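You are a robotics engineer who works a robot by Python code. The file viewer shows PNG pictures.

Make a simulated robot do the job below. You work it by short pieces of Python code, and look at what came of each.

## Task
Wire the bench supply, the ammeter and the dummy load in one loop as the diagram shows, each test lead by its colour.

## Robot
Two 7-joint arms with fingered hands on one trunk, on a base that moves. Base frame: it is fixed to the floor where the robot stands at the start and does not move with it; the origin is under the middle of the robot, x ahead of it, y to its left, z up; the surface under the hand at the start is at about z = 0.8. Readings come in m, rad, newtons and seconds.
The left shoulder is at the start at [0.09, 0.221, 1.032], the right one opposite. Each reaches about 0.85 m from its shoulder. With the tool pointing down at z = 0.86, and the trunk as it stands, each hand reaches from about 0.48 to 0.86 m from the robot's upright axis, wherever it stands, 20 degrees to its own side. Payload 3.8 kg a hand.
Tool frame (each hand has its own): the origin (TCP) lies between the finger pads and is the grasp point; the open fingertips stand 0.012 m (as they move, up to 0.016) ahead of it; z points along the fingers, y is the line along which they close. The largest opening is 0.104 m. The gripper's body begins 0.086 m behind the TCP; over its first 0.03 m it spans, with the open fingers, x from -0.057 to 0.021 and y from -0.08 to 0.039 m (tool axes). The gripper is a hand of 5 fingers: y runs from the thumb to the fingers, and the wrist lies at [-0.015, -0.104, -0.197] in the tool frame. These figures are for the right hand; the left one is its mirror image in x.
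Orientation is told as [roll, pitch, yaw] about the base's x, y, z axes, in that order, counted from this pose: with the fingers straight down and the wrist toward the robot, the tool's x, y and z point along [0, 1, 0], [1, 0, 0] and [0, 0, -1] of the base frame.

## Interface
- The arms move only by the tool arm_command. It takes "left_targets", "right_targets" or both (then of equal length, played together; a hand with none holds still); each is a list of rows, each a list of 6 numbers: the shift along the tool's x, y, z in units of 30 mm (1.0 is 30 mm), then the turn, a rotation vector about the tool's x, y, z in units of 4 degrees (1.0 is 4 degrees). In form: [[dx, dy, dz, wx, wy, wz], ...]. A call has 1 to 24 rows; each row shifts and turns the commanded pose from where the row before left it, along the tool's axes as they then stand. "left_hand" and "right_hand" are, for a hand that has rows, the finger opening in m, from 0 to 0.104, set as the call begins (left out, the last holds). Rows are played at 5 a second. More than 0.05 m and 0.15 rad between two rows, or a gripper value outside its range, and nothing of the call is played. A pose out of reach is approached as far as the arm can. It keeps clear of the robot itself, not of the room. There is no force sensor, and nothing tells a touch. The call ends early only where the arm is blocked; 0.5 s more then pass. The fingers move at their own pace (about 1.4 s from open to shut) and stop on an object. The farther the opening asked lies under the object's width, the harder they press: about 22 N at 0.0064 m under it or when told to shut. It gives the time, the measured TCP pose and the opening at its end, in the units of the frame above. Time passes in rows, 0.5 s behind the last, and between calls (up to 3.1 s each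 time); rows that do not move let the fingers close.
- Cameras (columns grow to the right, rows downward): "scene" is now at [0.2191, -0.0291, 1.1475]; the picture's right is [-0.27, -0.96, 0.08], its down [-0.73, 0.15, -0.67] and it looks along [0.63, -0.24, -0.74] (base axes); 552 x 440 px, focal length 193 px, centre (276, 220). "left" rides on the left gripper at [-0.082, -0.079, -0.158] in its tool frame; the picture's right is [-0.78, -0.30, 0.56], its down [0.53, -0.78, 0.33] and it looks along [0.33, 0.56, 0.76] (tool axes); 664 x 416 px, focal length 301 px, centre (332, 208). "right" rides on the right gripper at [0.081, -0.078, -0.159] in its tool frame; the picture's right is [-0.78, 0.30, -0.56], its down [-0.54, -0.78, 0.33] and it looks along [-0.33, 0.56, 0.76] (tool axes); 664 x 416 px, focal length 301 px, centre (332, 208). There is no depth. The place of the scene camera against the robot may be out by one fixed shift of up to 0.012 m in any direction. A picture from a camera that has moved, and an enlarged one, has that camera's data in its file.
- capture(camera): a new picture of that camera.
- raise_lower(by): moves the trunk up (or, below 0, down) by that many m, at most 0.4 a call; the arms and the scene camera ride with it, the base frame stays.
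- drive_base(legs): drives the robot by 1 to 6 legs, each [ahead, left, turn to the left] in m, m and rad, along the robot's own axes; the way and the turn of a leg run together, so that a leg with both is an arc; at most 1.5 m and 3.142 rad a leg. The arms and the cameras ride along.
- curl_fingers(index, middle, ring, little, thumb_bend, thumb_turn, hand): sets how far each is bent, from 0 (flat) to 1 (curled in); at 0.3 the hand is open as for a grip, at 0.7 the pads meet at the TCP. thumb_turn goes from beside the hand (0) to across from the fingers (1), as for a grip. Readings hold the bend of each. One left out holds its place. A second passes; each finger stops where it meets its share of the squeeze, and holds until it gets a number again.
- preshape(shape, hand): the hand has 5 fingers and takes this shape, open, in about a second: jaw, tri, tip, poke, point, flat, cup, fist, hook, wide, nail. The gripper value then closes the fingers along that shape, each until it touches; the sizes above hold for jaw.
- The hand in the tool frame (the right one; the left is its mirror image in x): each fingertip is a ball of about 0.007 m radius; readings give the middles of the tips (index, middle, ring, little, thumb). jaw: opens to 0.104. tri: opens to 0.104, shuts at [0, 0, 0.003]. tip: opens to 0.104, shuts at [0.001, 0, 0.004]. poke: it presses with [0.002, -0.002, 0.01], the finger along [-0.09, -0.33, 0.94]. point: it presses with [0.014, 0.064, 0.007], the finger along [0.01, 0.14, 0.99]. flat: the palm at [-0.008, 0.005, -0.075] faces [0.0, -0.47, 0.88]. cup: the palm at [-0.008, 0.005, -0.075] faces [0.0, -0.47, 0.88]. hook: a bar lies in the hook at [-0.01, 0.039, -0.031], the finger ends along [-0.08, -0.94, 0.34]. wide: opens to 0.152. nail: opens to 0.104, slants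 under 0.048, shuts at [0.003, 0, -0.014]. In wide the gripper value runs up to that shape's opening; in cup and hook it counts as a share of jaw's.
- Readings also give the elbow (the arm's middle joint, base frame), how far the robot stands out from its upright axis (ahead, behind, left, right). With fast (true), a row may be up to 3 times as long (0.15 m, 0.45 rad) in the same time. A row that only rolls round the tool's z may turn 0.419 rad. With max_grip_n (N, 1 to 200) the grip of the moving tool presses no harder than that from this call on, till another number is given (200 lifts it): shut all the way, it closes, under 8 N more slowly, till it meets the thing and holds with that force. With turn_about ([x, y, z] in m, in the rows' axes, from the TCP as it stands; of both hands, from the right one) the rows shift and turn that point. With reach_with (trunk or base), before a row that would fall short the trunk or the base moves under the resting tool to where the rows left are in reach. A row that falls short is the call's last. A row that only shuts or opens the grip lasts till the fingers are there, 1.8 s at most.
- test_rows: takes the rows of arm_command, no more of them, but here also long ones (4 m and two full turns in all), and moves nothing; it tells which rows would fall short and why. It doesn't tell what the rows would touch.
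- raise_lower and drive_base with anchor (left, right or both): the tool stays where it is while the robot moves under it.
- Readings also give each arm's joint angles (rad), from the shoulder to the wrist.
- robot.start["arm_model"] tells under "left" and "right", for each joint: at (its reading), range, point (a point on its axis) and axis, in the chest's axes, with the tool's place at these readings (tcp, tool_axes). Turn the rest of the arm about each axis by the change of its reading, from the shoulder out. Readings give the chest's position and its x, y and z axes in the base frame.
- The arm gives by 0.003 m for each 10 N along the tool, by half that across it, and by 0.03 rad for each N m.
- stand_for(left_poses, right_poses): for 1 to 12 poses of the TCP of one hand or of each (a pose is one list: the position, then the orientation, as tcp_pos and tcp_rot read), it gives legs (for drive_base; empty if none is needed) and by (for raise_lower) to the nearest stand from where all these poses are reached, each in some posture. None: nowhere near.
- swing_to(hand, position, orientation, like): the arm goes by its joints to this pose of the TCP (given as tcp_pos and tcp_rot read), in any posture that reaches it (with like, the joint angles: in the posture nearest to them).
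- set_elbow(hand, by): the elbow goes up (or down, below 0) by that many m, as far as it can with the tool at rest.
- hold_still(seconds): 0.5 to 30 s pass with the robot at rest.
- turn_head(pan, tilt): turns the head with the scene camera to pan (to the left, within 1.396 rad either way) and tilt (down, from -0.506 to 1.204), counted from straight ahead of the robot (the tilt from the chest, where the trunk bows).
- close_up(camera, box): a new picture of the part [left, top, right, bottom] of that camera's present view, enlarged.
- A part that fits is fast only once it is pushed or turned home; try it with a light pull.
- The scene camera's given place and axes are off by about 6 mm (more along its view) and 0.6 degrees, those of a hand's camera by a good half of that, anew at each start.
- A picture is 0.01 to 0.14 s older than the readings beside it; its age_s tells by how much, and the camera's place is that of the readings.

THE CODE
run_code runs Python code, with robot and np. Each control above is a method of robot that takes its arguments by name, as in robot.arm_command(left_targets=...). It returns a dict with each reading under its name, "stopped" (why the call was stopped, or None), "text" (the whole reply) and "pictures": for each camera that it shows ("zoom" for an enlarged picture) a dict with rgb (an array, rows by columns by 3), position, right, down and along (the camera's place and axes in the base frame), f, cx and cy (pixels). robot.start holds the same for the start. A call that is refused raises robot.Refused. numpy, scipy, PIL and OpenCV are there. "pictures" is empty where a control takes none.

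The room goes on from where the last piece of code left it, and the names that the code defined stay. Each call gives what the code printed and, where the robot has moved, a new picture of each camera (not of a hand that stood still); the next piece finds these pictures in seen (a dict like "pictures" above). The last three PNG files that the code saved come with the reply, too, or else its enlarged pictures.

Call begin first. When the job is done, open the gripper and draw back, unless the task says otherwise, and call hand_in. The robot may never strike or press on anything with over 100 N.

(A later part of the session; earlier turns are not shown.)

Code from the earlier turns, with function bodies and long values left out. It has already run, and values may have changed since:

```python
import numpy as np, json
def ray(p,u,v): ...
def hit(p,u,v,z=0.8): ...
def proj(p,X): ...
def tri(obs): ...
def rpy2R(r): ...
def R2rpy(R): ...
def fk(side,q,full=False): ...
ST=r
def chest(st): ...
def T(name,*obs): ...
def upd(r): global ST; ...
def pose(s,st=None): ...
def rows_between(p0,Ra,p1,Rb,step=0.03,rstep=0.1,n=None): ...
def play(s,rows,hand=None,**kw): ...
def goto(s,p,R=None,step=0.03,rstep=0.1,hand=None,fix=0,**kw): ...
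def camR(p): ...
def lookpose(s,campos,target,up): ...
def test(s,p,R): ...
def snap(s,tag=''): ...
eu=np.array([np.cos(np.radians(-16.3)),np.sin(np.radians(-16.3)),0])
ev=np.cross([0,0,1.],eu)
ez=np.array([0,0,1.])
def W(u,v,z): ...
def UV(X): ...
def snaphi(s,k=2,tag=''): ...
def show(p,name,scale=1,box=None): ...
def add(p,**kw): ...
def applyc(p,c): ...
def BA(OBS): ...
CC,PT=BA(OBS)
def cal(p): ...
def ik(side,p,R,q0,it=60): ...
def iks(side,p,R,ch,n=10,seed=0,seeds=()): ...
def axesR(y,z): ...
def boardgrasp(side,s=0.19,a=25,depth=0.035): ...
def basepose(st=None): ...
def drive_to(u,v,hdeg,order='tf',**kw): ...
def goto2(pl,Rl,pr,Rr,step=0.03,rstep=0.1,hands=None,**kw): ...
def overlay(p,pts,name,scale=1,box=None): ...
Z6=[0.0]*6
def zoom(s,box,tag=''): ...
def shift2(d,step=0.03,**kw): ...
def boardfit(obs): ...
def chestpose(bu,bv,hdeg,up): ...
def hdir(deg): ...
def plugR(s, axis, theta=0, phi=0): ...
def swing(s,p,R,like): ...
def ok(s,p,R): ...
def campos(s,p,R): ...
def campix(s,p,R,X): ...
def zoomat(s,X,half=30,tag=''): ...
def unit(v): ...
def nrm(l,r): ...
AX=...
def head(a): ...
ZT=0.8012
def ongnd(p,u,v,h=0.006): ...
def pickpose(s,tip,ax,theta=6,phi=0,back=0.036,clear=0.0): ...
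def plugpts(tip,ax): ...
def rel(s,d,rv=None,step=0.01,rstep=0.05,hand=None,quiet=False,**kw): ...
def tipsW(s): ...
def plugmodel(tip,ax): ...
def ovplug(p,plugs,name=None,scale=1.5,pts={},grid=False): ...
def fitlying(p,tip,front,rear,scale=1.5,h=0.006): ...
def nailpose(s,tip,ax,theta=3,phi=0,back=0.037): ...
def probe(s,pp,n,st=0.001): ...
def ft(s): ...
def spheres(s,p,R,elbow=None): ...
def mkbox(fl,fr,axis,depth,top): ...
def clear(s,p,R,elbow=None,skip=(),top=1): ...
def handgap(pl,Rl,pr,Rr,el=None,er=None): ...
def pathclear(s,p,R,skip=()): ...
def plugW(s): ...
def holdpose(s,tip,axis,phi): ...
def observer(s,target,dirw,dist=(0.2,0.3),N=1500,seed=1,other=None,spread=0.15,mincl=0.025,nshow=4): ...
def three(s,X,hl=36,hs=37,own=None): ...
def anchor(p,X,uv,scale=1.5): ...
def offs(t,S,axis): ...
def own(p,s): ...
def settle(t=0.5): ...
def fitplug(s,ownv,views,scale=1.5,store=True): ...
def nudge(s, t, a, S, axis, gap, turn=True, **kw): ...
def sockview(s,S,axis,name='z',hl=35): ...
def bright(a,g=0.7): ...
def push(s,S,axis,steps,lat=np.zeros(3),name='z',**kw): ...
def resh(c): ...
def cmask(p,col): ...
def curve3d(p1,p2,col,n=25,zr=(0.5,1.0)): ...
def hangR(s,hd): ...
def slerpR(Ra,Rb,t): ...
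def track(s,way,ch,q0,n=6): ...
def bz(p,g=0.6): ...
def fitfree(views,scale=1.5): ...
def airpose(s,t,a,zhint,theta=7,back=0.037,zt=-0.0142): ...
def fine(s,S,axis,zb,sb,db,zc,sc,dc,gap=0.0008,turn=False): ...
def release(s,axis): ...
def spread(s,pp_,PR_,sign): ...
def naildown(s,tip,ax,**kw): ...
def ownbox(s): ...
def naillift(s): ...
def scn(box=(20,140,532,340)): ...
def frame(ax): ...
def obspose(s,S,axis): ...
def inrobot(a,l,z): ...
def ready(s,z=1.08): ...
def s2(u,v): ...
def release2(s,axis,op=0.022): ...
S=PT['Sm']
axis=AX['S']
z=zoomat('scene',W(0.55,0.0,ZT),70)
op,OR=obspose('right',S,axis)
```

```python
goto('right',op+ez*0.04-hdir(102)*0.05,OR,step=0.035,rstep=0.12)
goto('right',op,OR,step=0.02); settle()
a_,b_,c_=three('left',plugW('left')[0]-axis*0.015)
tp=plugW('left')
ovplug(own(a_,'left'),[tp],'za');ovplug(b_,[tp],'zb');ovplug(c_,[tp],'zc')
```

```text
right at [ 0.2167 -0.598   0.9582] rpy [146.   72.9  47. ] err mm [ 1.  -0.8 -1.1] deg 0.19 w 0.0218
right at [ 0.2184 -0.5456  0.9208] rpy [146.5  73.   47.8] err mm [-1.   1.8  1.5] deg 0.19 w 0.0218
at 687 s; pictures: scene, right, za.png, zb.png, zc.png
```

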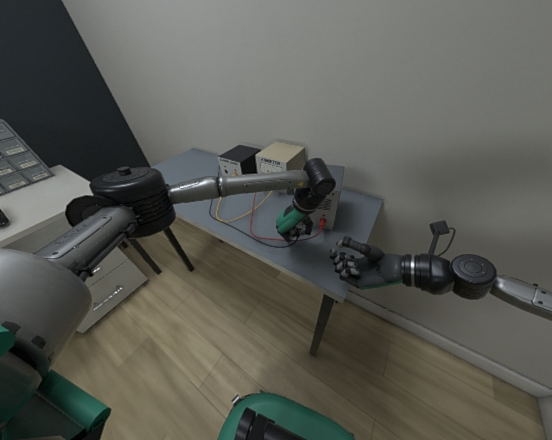

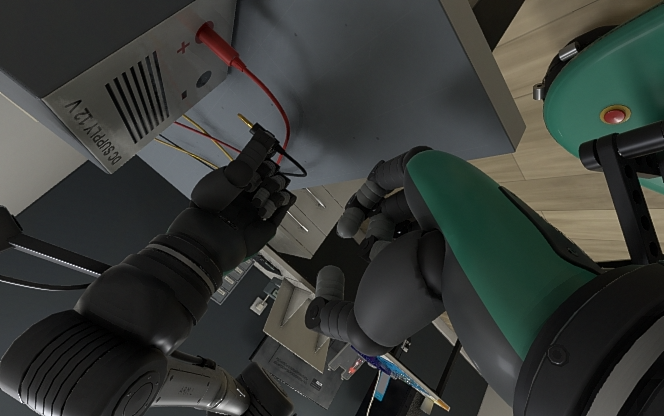

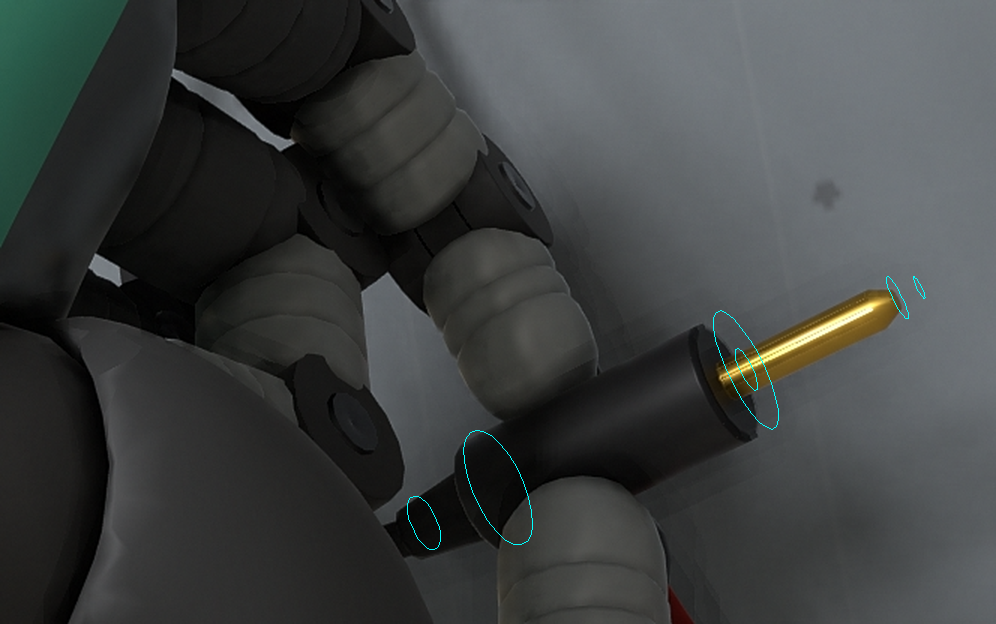

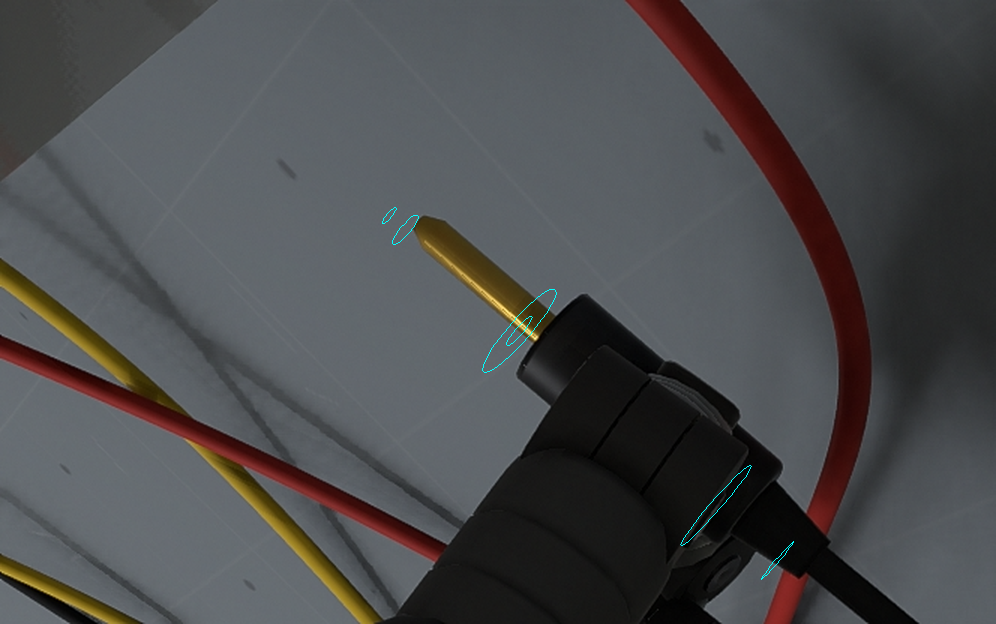

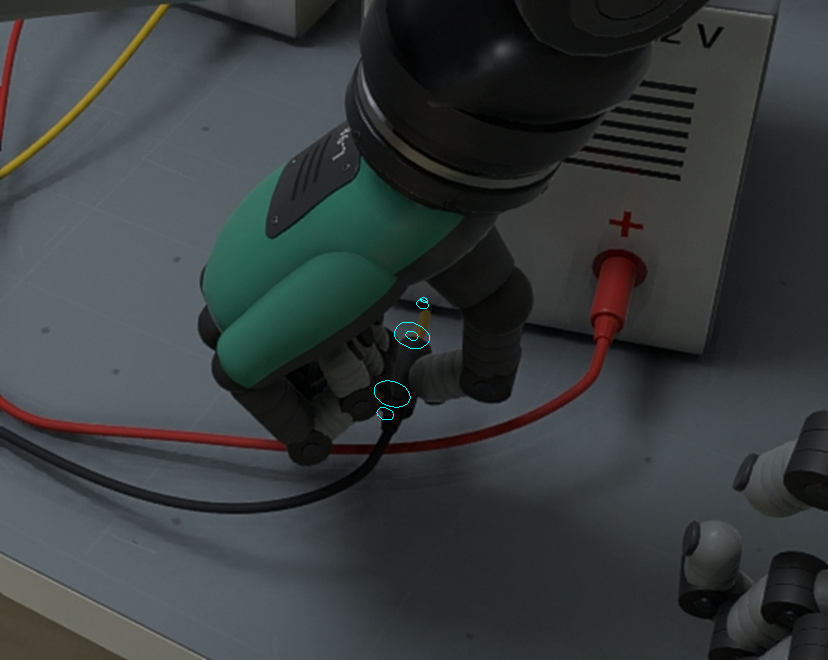

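```python
t,a=fitplug('left',(a_,{'t':(897,300),'f':(727,382),'e':(411,530)}),[(b_,{'t':(419,221),'f':(552,335),'e':(815,560)}),(c_,{'t':(427,312)})])
print(offs(t,S,axis))
for g in (0.006,-0.02):
    hp,HR=holdpose('left',S-axis*g,axis,18); print(clear('left',hp,HR)[:3])
nudge('left',t,a,S,axis,0.006); settle()
zb,zc=sockview('left',S,axis)
```

```text
res mm [-0.   0.2  0.  -0.   0.1  0.   0.4 -0.1  0.2 -0.1 -0.1  0.1 -0.1 -0.7] tool shift [-0.1 -1.6 -0.3]
tool tip [-0.0398 -0.0036 -0.0101] axis [-0.996  -0.0694  0.0558] world [ 0.4678 -0.3464  0.8436] head 12.1 pitch 0.8
[-42.2  -2.    2.8]
[(0.0264, 'table', 'idx'), (0.0265, 'sup', 'thenar'), (0.1559, 'amm', 'cam')]
[(0.0005, 'sup', 'thenar'), (0.0264, 'table', 'idx'), (0.1413, 'amm', 'cam')]
left moved mm (uvz) [35.8  9.5 -3. ] now [ 0.466  -0.3464  0.8284] w 0.0065
at 690 s; pictures: scene, left, zb.png, zc.png
```

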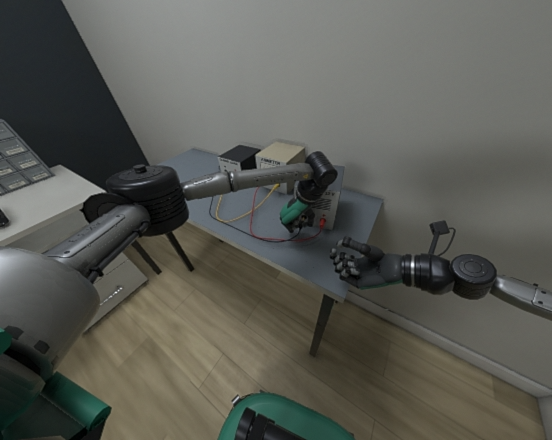

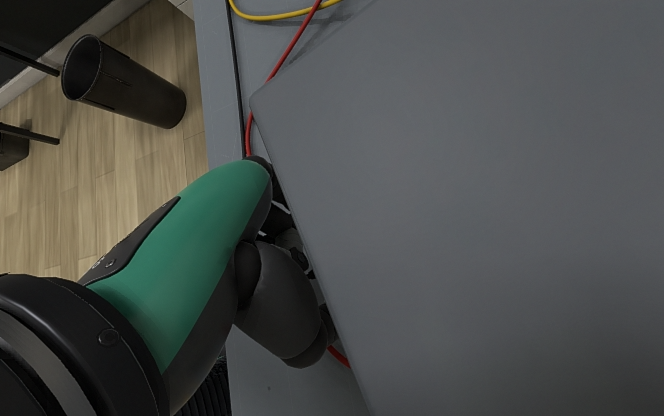

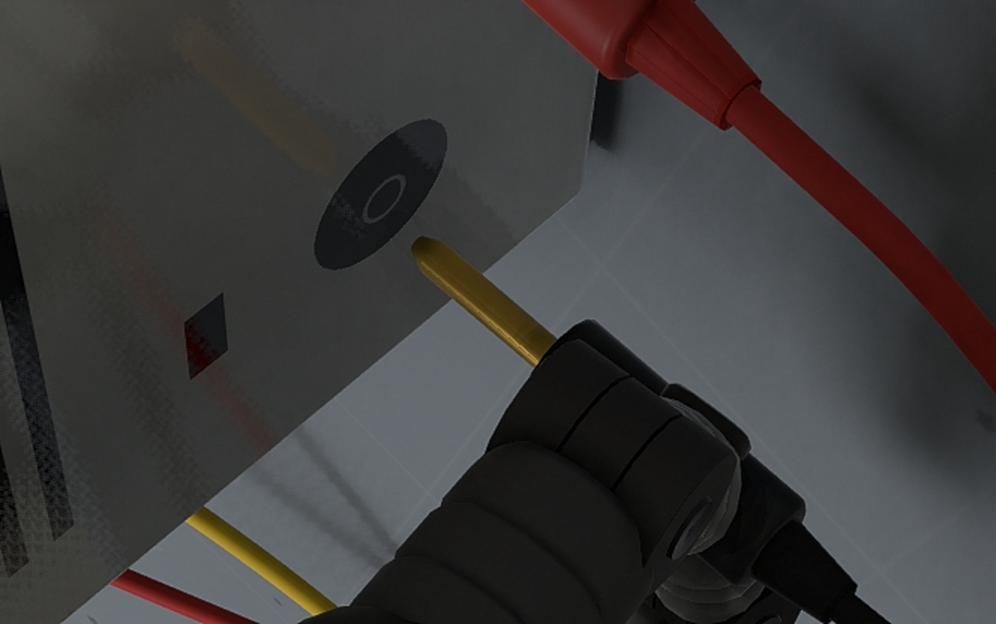

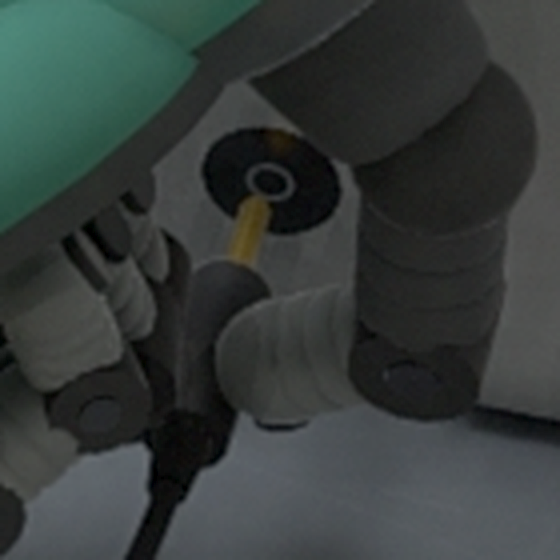

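```python
zb,zc=fine('left',S,axis,zb,(383,199),{'t':(417,243)},zc,(270,182),{'t':(256,202)})
```

```text
anchor shift mm [-0.5  0.4  0.7]
anchor shift mm [0.4 1.5 1. ]
res mm [ 0.  -0.   0.  -0.1] tool shift [0. 0. 0.]
tool tip [-0.0398 -0.0036 -0.0101] axis [-0.996  -0.0694  0.0558] world [ 0.5035 -0.3358  0.8415] head 12.1 pitch 0.2
offset [-5.1  0.8  0.7]
left moved mm (uvz) [2.6 0.7 0.4] now [ 0.4684 -0.3461  0.8286] w 0.0065
at 692 s; pictures: scene, left, zb.png, zc.png
```

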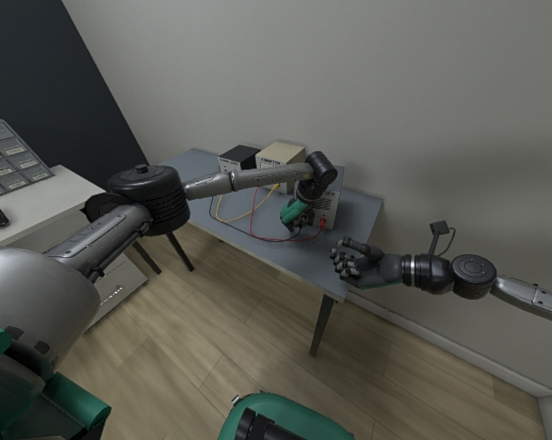

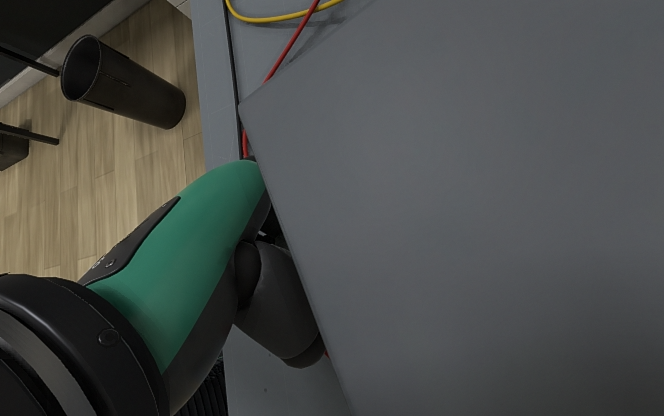

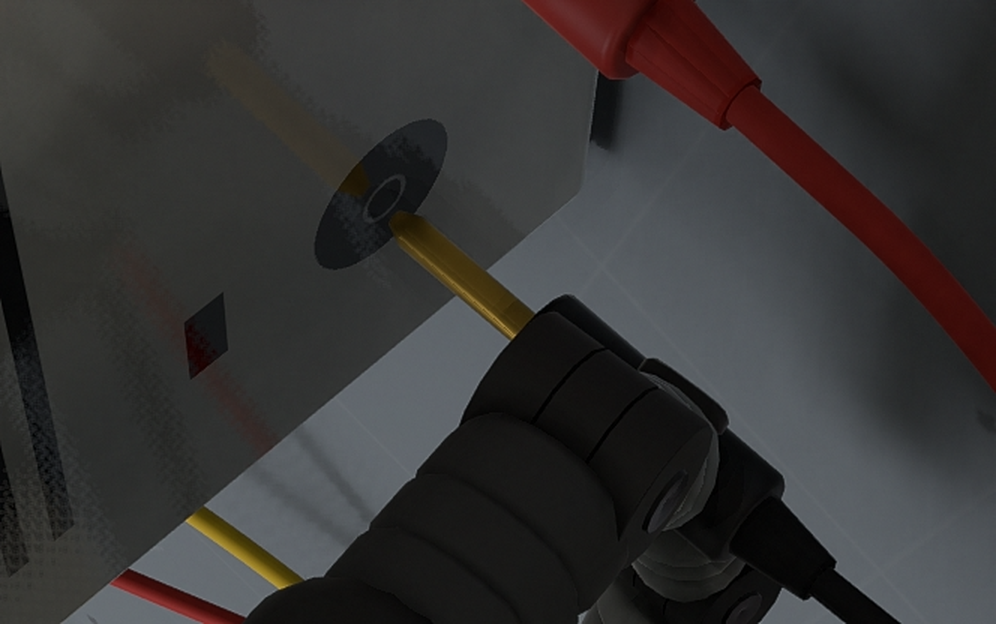

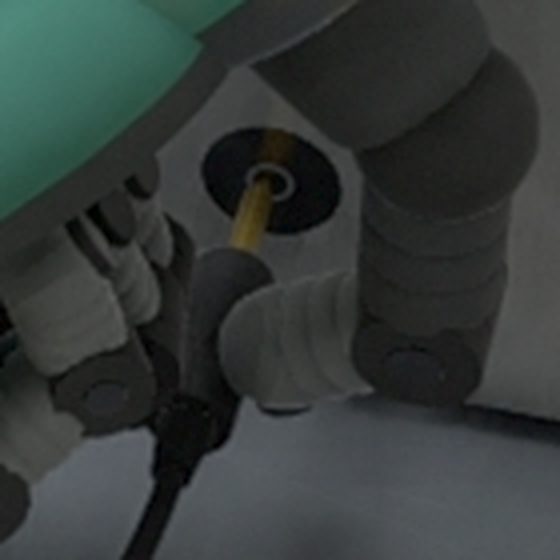

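```python
zb,zc=fine('left',S,axis,zb,(383,199),{'t':(394,219)},zc,(270,182),{'t':(261,187)},gap=0.0005)
```

```text
anchor shift mm [-0.5  0.4  0.7]
anchor shift mm [0.4 1.5 1. ]
res mm [-0.  0. -0.  0.] tool shift [0. 0. 0.]
tool tip [-0.0398 -0.0036 -0.0101] axis [-0.996  -0.0694  0.0558] world [ 0.5067 -0.335   0.8412] head 12.1 pitch 0.2
offset [-1.8  0.9  0.5]
left moved mm (uvz) [ 3.4 -1.4 -1.2] now [ 0.4717 -0.3475  0.8273] w 0.0065
at 693 s; pictures: scene, zb.png, zc.png
```

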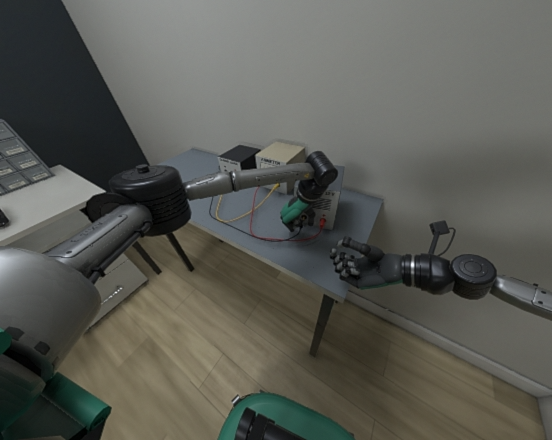

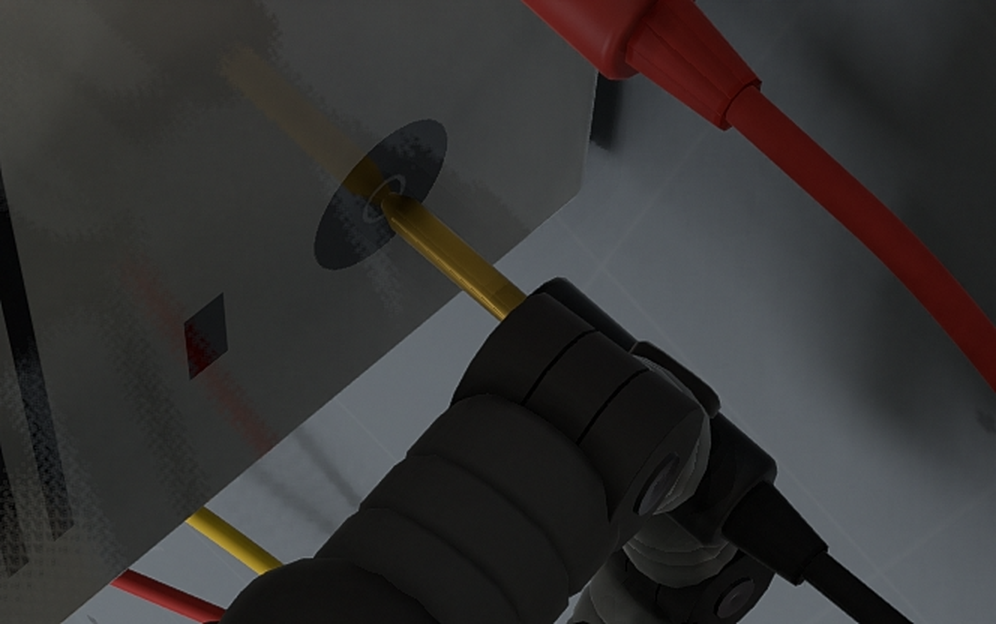

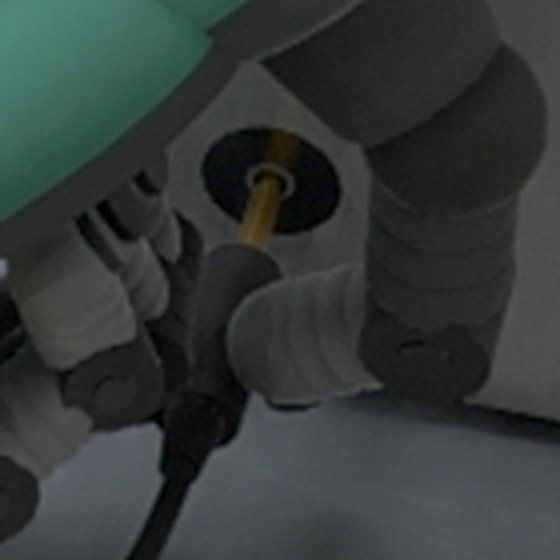

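```python
push('left',S,axis,[.001,.002,.002,.003])
pr,Rr=pose('right'); d_=axis*0.035-hdir(102)*0.01
print(pathclear('right',pr+d_,Rr))
rel('right',d_,step=0.01); settle()
z=zoomat('right',S+ez*0.06-axis*0.03,100); show(bright(z['rgb'],0.6),'y',1.5)
```

```text
0 tip by readings [ 2.   1.5 -1.4] 0.0065 [[-4.0, 8.9, -14.3], [-2.9, -12.7, -14.3]]
1 tip by readings [ 1.7  1.6 -0.8] 0.006 [[-4.0, 8.9, -14.3], [-2.9, -12.7, -14.3]]
2 tip by readings [ 4.6 -0.2 -1.6] 0.0056 [[-3.7, 9.1, -13.6], [-2.9, -12.7, -14.3]]
3 tip by readings [ 6.4 -0.5 -0.3] 0.0056 [[-3.7, 9.1, -13.6], [-1.9, -13.4, -14.7]]
((0.0545, 'table', 'litMCP'), (0.091, 'w1', 'idx'))
right moved mm (uvz) [36.4 -1.3 -0.8] now [ 0.3989 -0.464   0.9204] w 0.0218
at 698 s; pictures: scene, right, left, z.png, y.png
```

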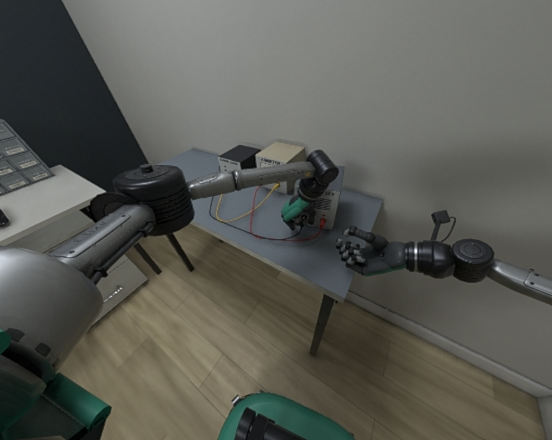

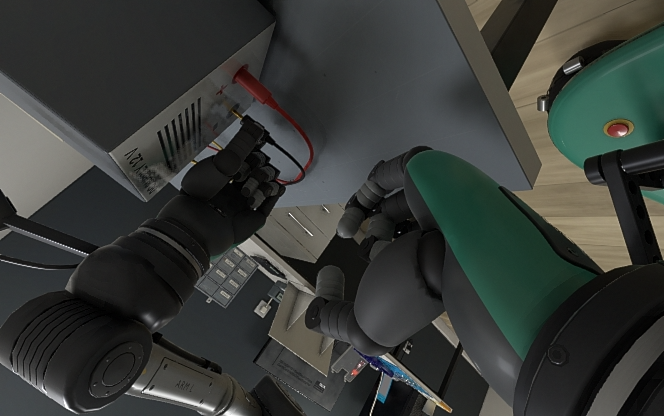

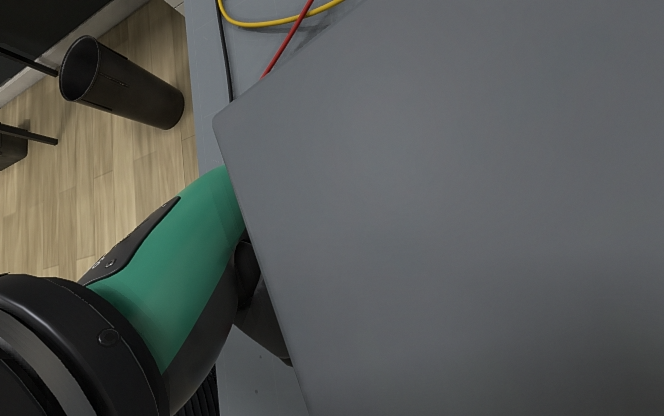

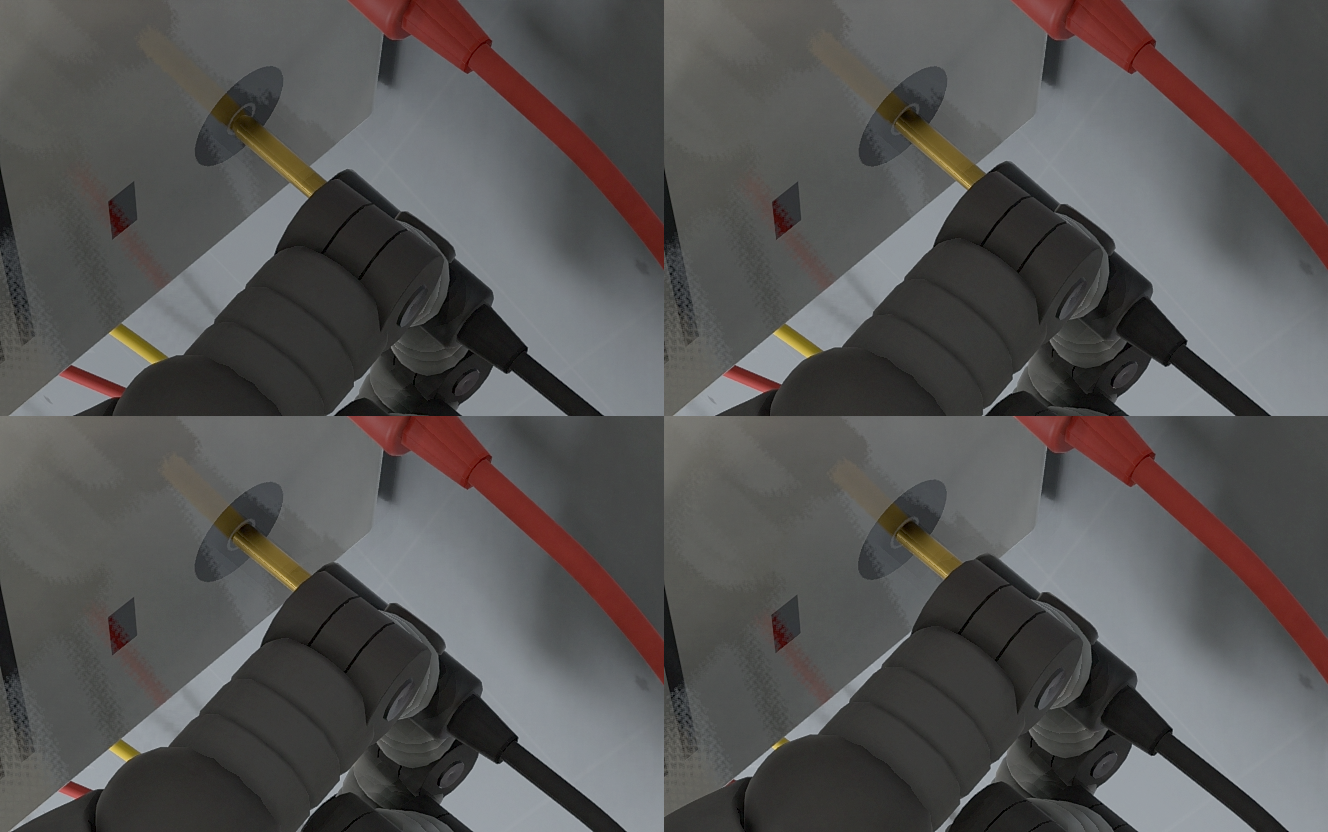

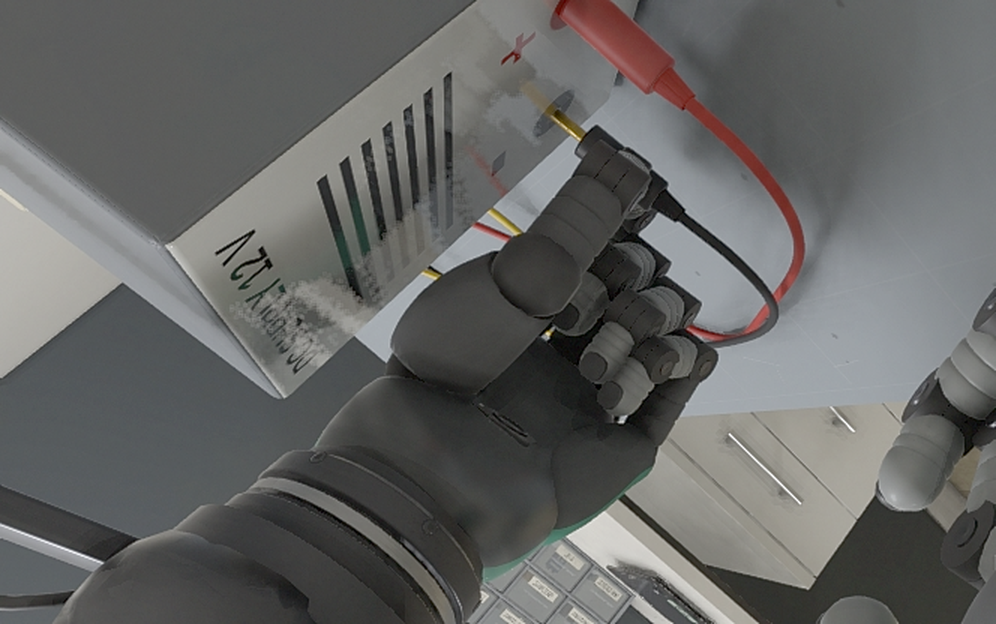

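```python
r=play('left',[Z6]*4,hand=0.0,max_grip_n=13); print(r['left_width'],ft('left'))
push('left',S,axis,[.002,.003,.003,.003,.002,.002])
```

```text
0.0056 [[-6.5, 9.3, -13.1], [8.6, -2.9, -57.7], [-3.0, -13.0, -15.3]]
0 tip by readings [ 8.7  1.2 -2.3] 0.0056 [[-6.5, 9.3, -13.1], [-3.0, -13.0, -15.3]]
1 tip by readings [10.4  0.6 -1. ] 0.0057 [[-6.0, 8.9, -13.4], [-3.7, -11.3, -15.4]]
2 tip by readings [13.1 -0.2 -0.6] 0.0054 [[-6.0, 8.9, -13.4], [-3.7, -11.3, -15.4]]
3 tip by readings [17.6  1.4 -0.7] 0.0054 [[-6.0, 8.9, -13.4], [-3.6, -12.4, -14.9]]
4 tip by readings [18.8 -0.1 -0.6] 0.0055 [[-6.0, 8.9, -13.4], [-4.0, -12.7, -15.0]]
5 tip by readings [18.9 -0.3 -0.8] 0.0056 [[-6.0, 8.9, -13.4], [-4.0, -12.7, -15.0]]
at 704 s; pictures: scene, left, z.png
```

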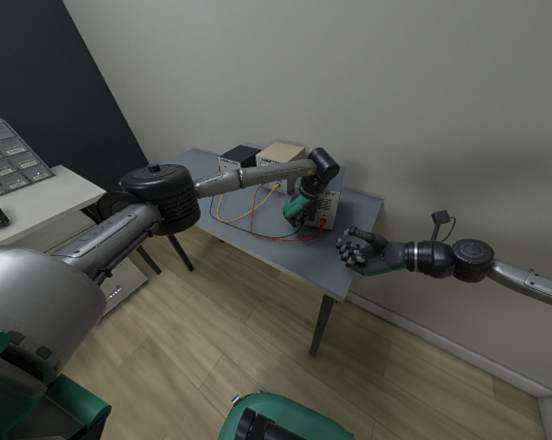

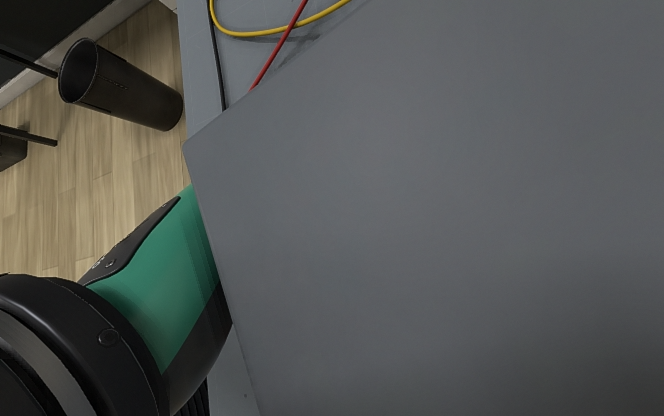

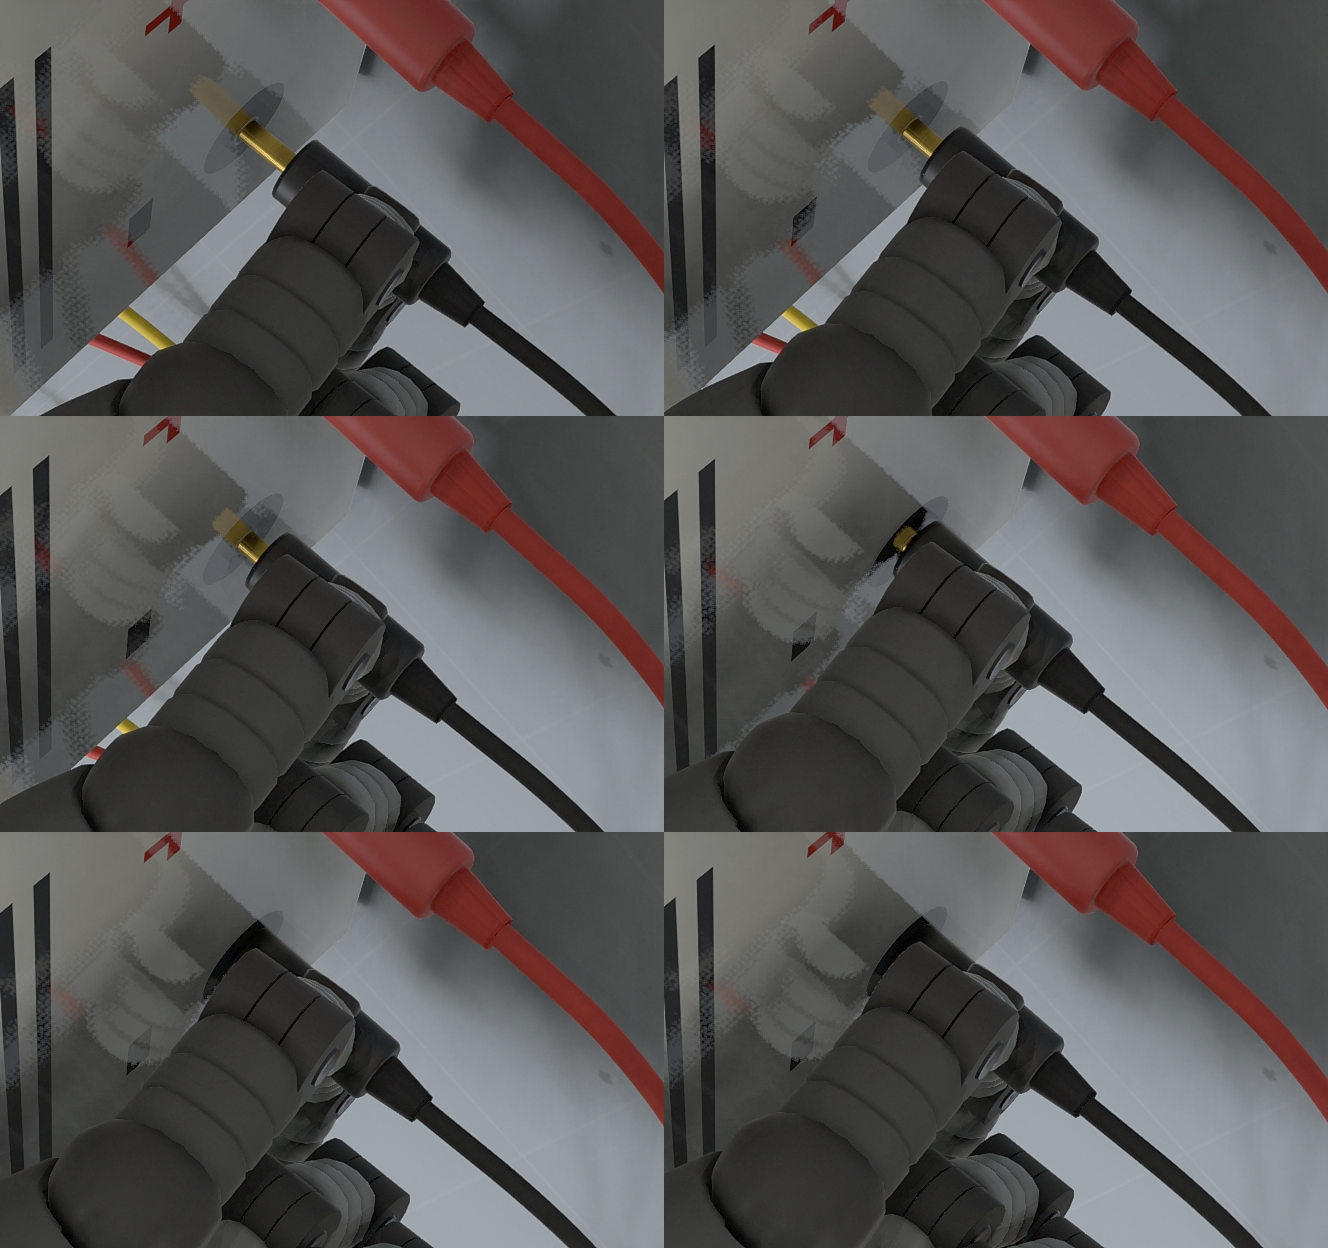

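```python
push('left',S,axis,[.0005,-.0065,.0055,-.002])
```

```text
0 tip by readings [19.3 -0.4 -1.1] 0.0056 [[-6.0, 8.9, -13.4], [-3.0, -12.5, -15.1]]
1 tip by readings [18.1 -0.  -1.3] 0.0057 [[-5.9, 8.2, -14.0], [-5.2, -11.9, -14.2]]
2 tip by readings [18.8 -0.1 -1.7] 0.0058 [[-5.7, 9.7, -15.0], [-3.7, -12.5, -15.4]]
3 tip by readings [18.5 -0.  -1.4] 0.0058 [[-5.7, 9.7, -15.0], [-3.7, -12.5, -15.4]]
at 707 s; pictures: scene, z.png
```

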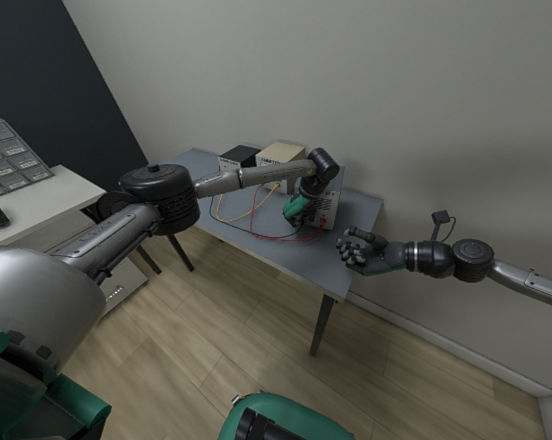

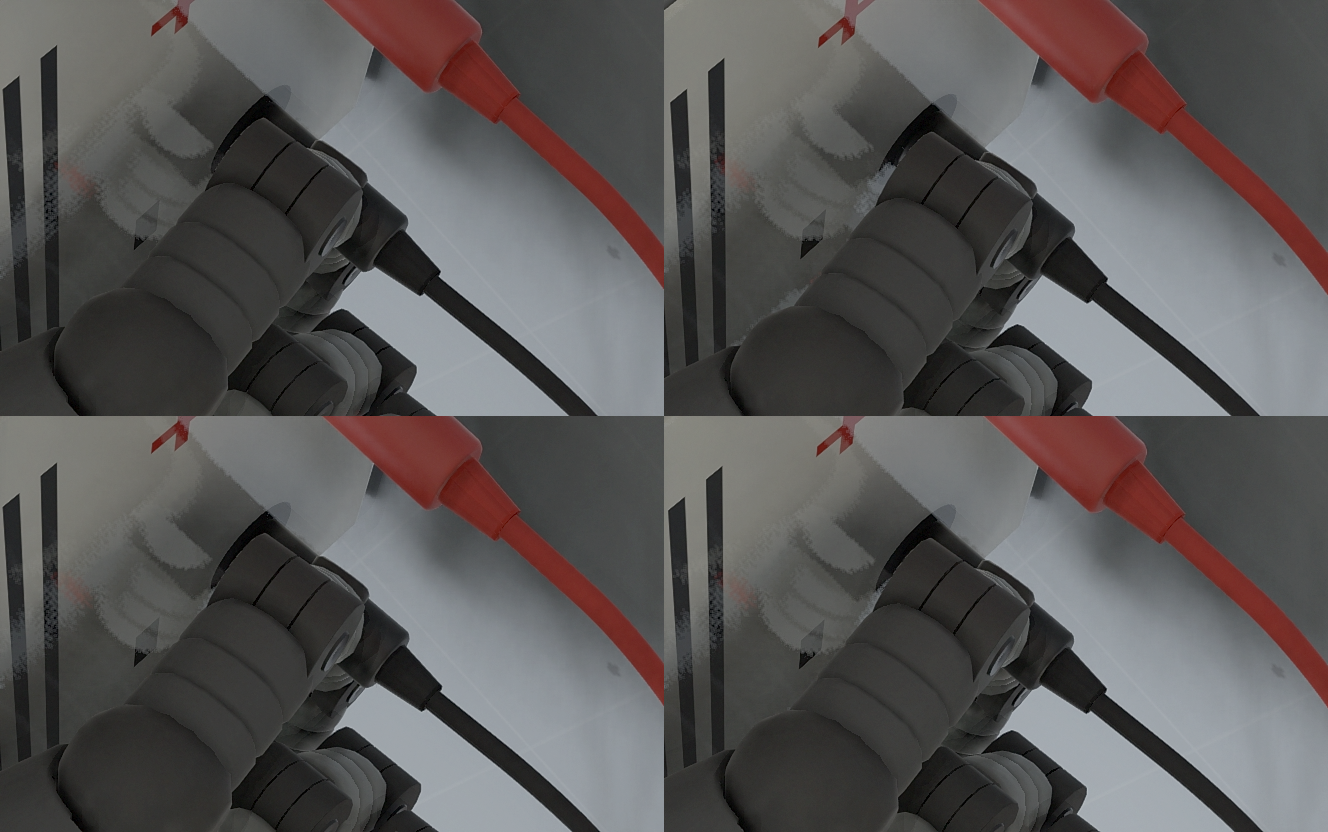

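```python
release2('left',axis)
z=zoomat('right',S-axis*0.02-hdir(102)*0.02,60); show(bright(z['rgb'],0.7),'za',1.5)
rel('left',ez*0.12-eu*0.03+ev*0.03,step=0.03)
z2=zoomat('scene',W(0.55,-0.05,ZT),80); ovplug(z2,[],'zb')
```

```text
[[-3.0, 18.4, -14.2], [8.8, -4.1, -46.3], [-1.8, -18.1, -15.4]]
left moved mm (uvz) [-51.1  -9.6  39.7] now [ 0.423  -0.3447  0.8996] w 0.0229
left moved mm (uvz) [-26.1  30.3 120.8] now [ 0.3968 -0.3145  1.0204] w 0.0229
at 715 s; pictures: scene, left, za.png, zb.png
```

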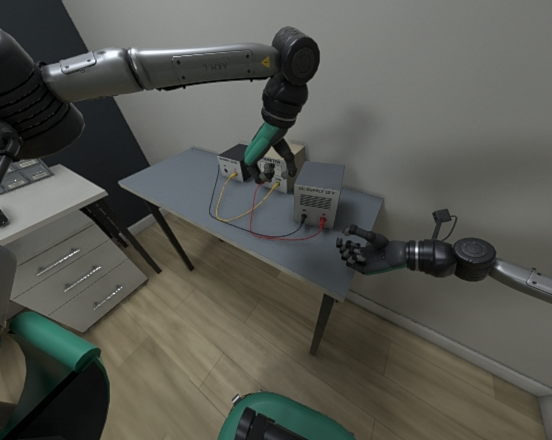

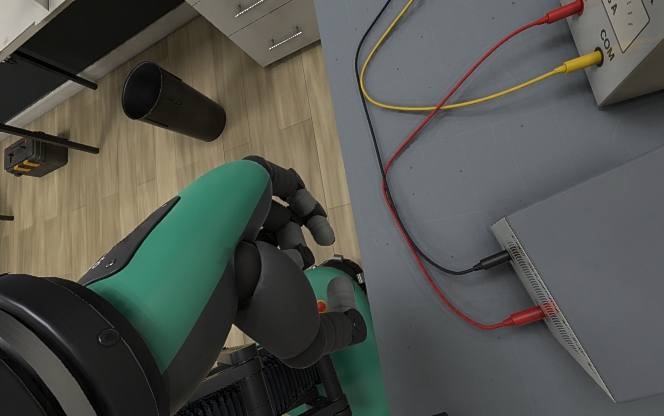

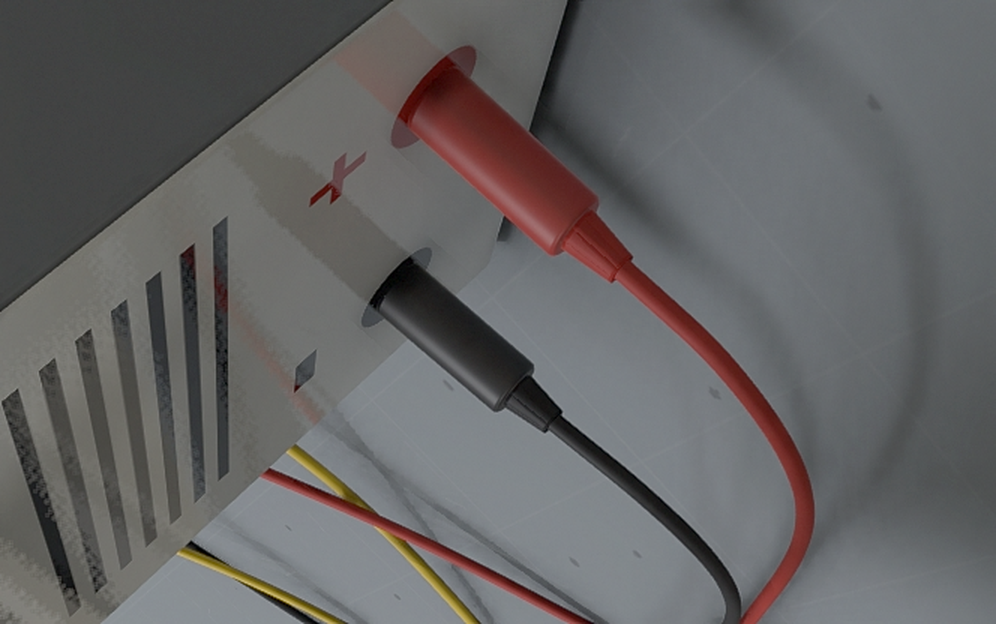

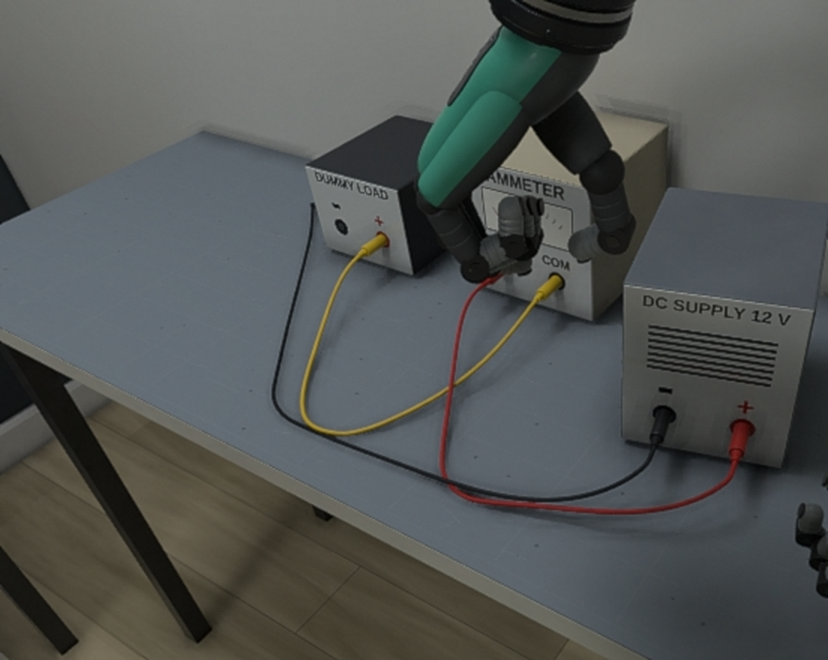

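```python
rel('right',ez*0.08-axis*0.04-hdir(102)*0.10,step=0.03)
ready('right'); ready('left')
print(UV(pose('right')[0]),UV(pose('left')[0]))
drive_to(-0.06,0.22,-1.2)
upd(robot.turn_head(pan=-0.1,tilt=0.6))
z=zoomat('scene',W(0.68,0.18,ZT),36); ovplug(z,[],'z')
```

```text
right moved mm (uvz) [ -17.7 -107.5   78.6] now [ 0.3807 -0.5717  0.9995] w 0.0218
((0.1741, 'table', 'idxPIP'), (0.243, 'thbIP', 'idx')) every row is in reach
right fingertips at the last pose, as 
right at [ 0.1903 -0.8489  1.0804] rpy [ 10.2  15.2 -39.8] err mm [ 0.3 -0.5  0.4] deg 0.55 w 0.0218
((0.13, 'sup', 'idx'), (0.274, 'w3', 'cam')) every row is in reach
left fingertips at the last pose, as n
left at [ 0.2397 -0.3117  1.0825] rpy [-9.8 15.1 29.9] err mm [-0.4 -0.9  2.5] deg 0.27 w 0.0229
[ 0.4207 -0.7612  1.0802] [ 0.3175 -0.2319  1.0825]
base [-0.0665  0.2476 -0.7741]
at 730 s; pictures: scene, right, left, z.png
```

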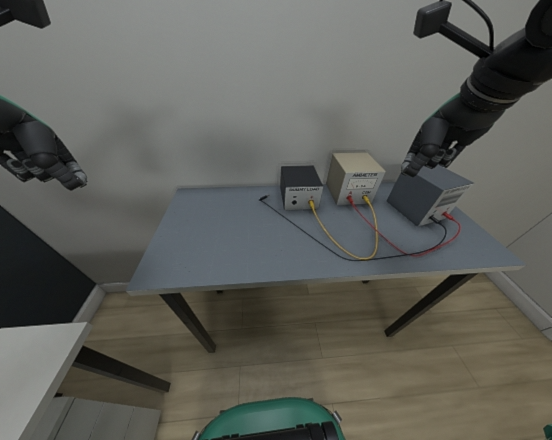

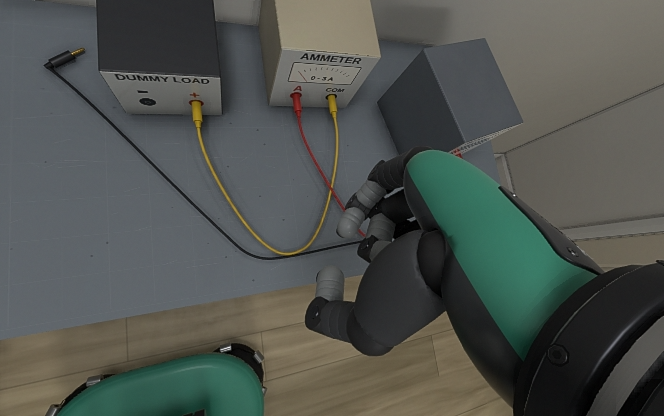

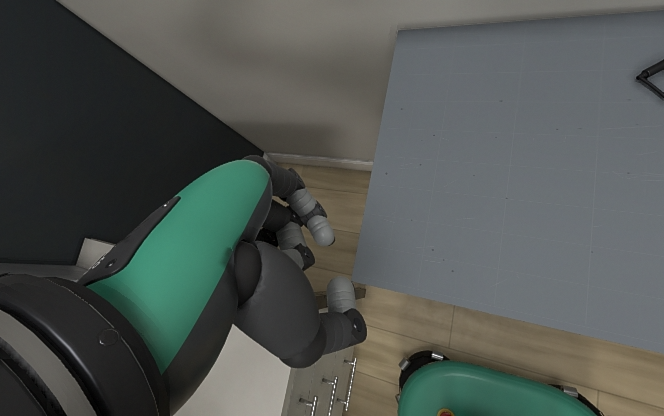

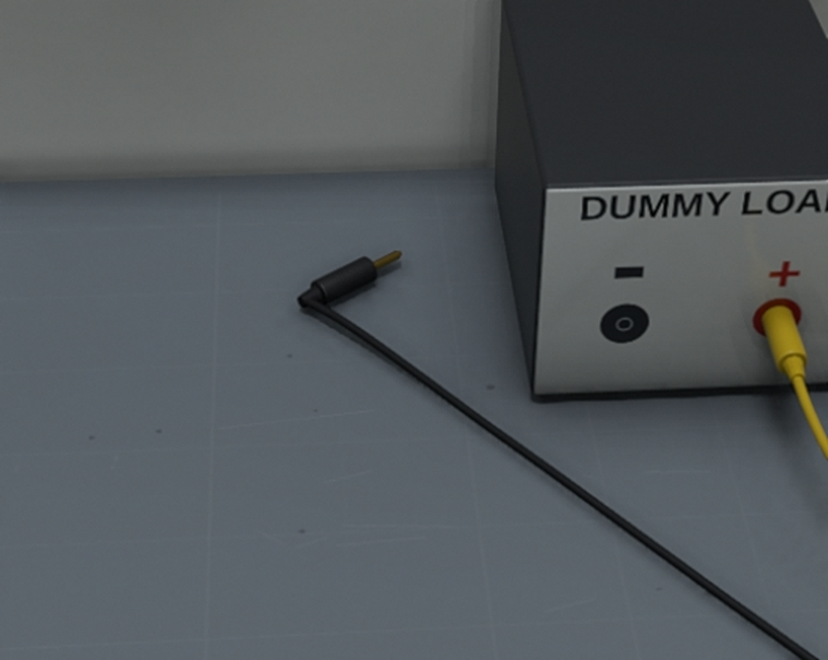

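```python
tk1,ak1=fitlying(z,(401,254),(372,269),(316,293))
drive_to(0.01,0.04,-1.2)
pp,PR=nailpose('left',tk1,ak1,theta=4,back=0.038); print(UV(pp),clear('left',pp,PR,top=2)[:6],test('left',pp,PR)[:50])
pa=pp+ez*0.07-ak1*0.03; print(pathclear('left',pa,PR))
goto('left',pa+ez*0.06,PR,step=0.025); goto('left',pa,PR,step=0.02); settle()
za=zoomat('left',tk1-ak1*0.03,60); ovplug(za,[(tk1,ak1)],'za')
print(ST['left_joint angles'])
```

```text
lens 0.016700894971958414 0.0291393906790109 tip [0.7265 0.1807 0.8072] head -57.17810554814388
base [ 0.0102  0.0459 -1.2898]
[0.705  0.2141 0.794 ] [(-0.004, 'table', 'idx'), (-0.002, 'table', 'thb'), (0.0319, 'load', 'w2'), (0.0337, 'load', 'cam'), (0.0515, 'wall', 'idxPIP'), (0.0588, 'wall', 'idxDIP')] every row is in reach
left fingertips at the last 
((0.066, 'table', 'idx'), (0.322, 'cam', 'cam'))
left at [0.7263 0.0352 0.9232] rpy [-3.8  0.  16.5] err mm [-1.9 -1.2 -0.8] deg 0.16 w 0.0229
left at [0.7296 0.0385 0.8648] rpy [-4.   0.  16.5] err mm [1.4 2.1 0.8] deg 0.02 w 0.0229
[1.829, 0.588, -1.948, 1.337, -2.086, 1.126, -1.566]
at 737 s; pictures: scene, right, left, za.png
```

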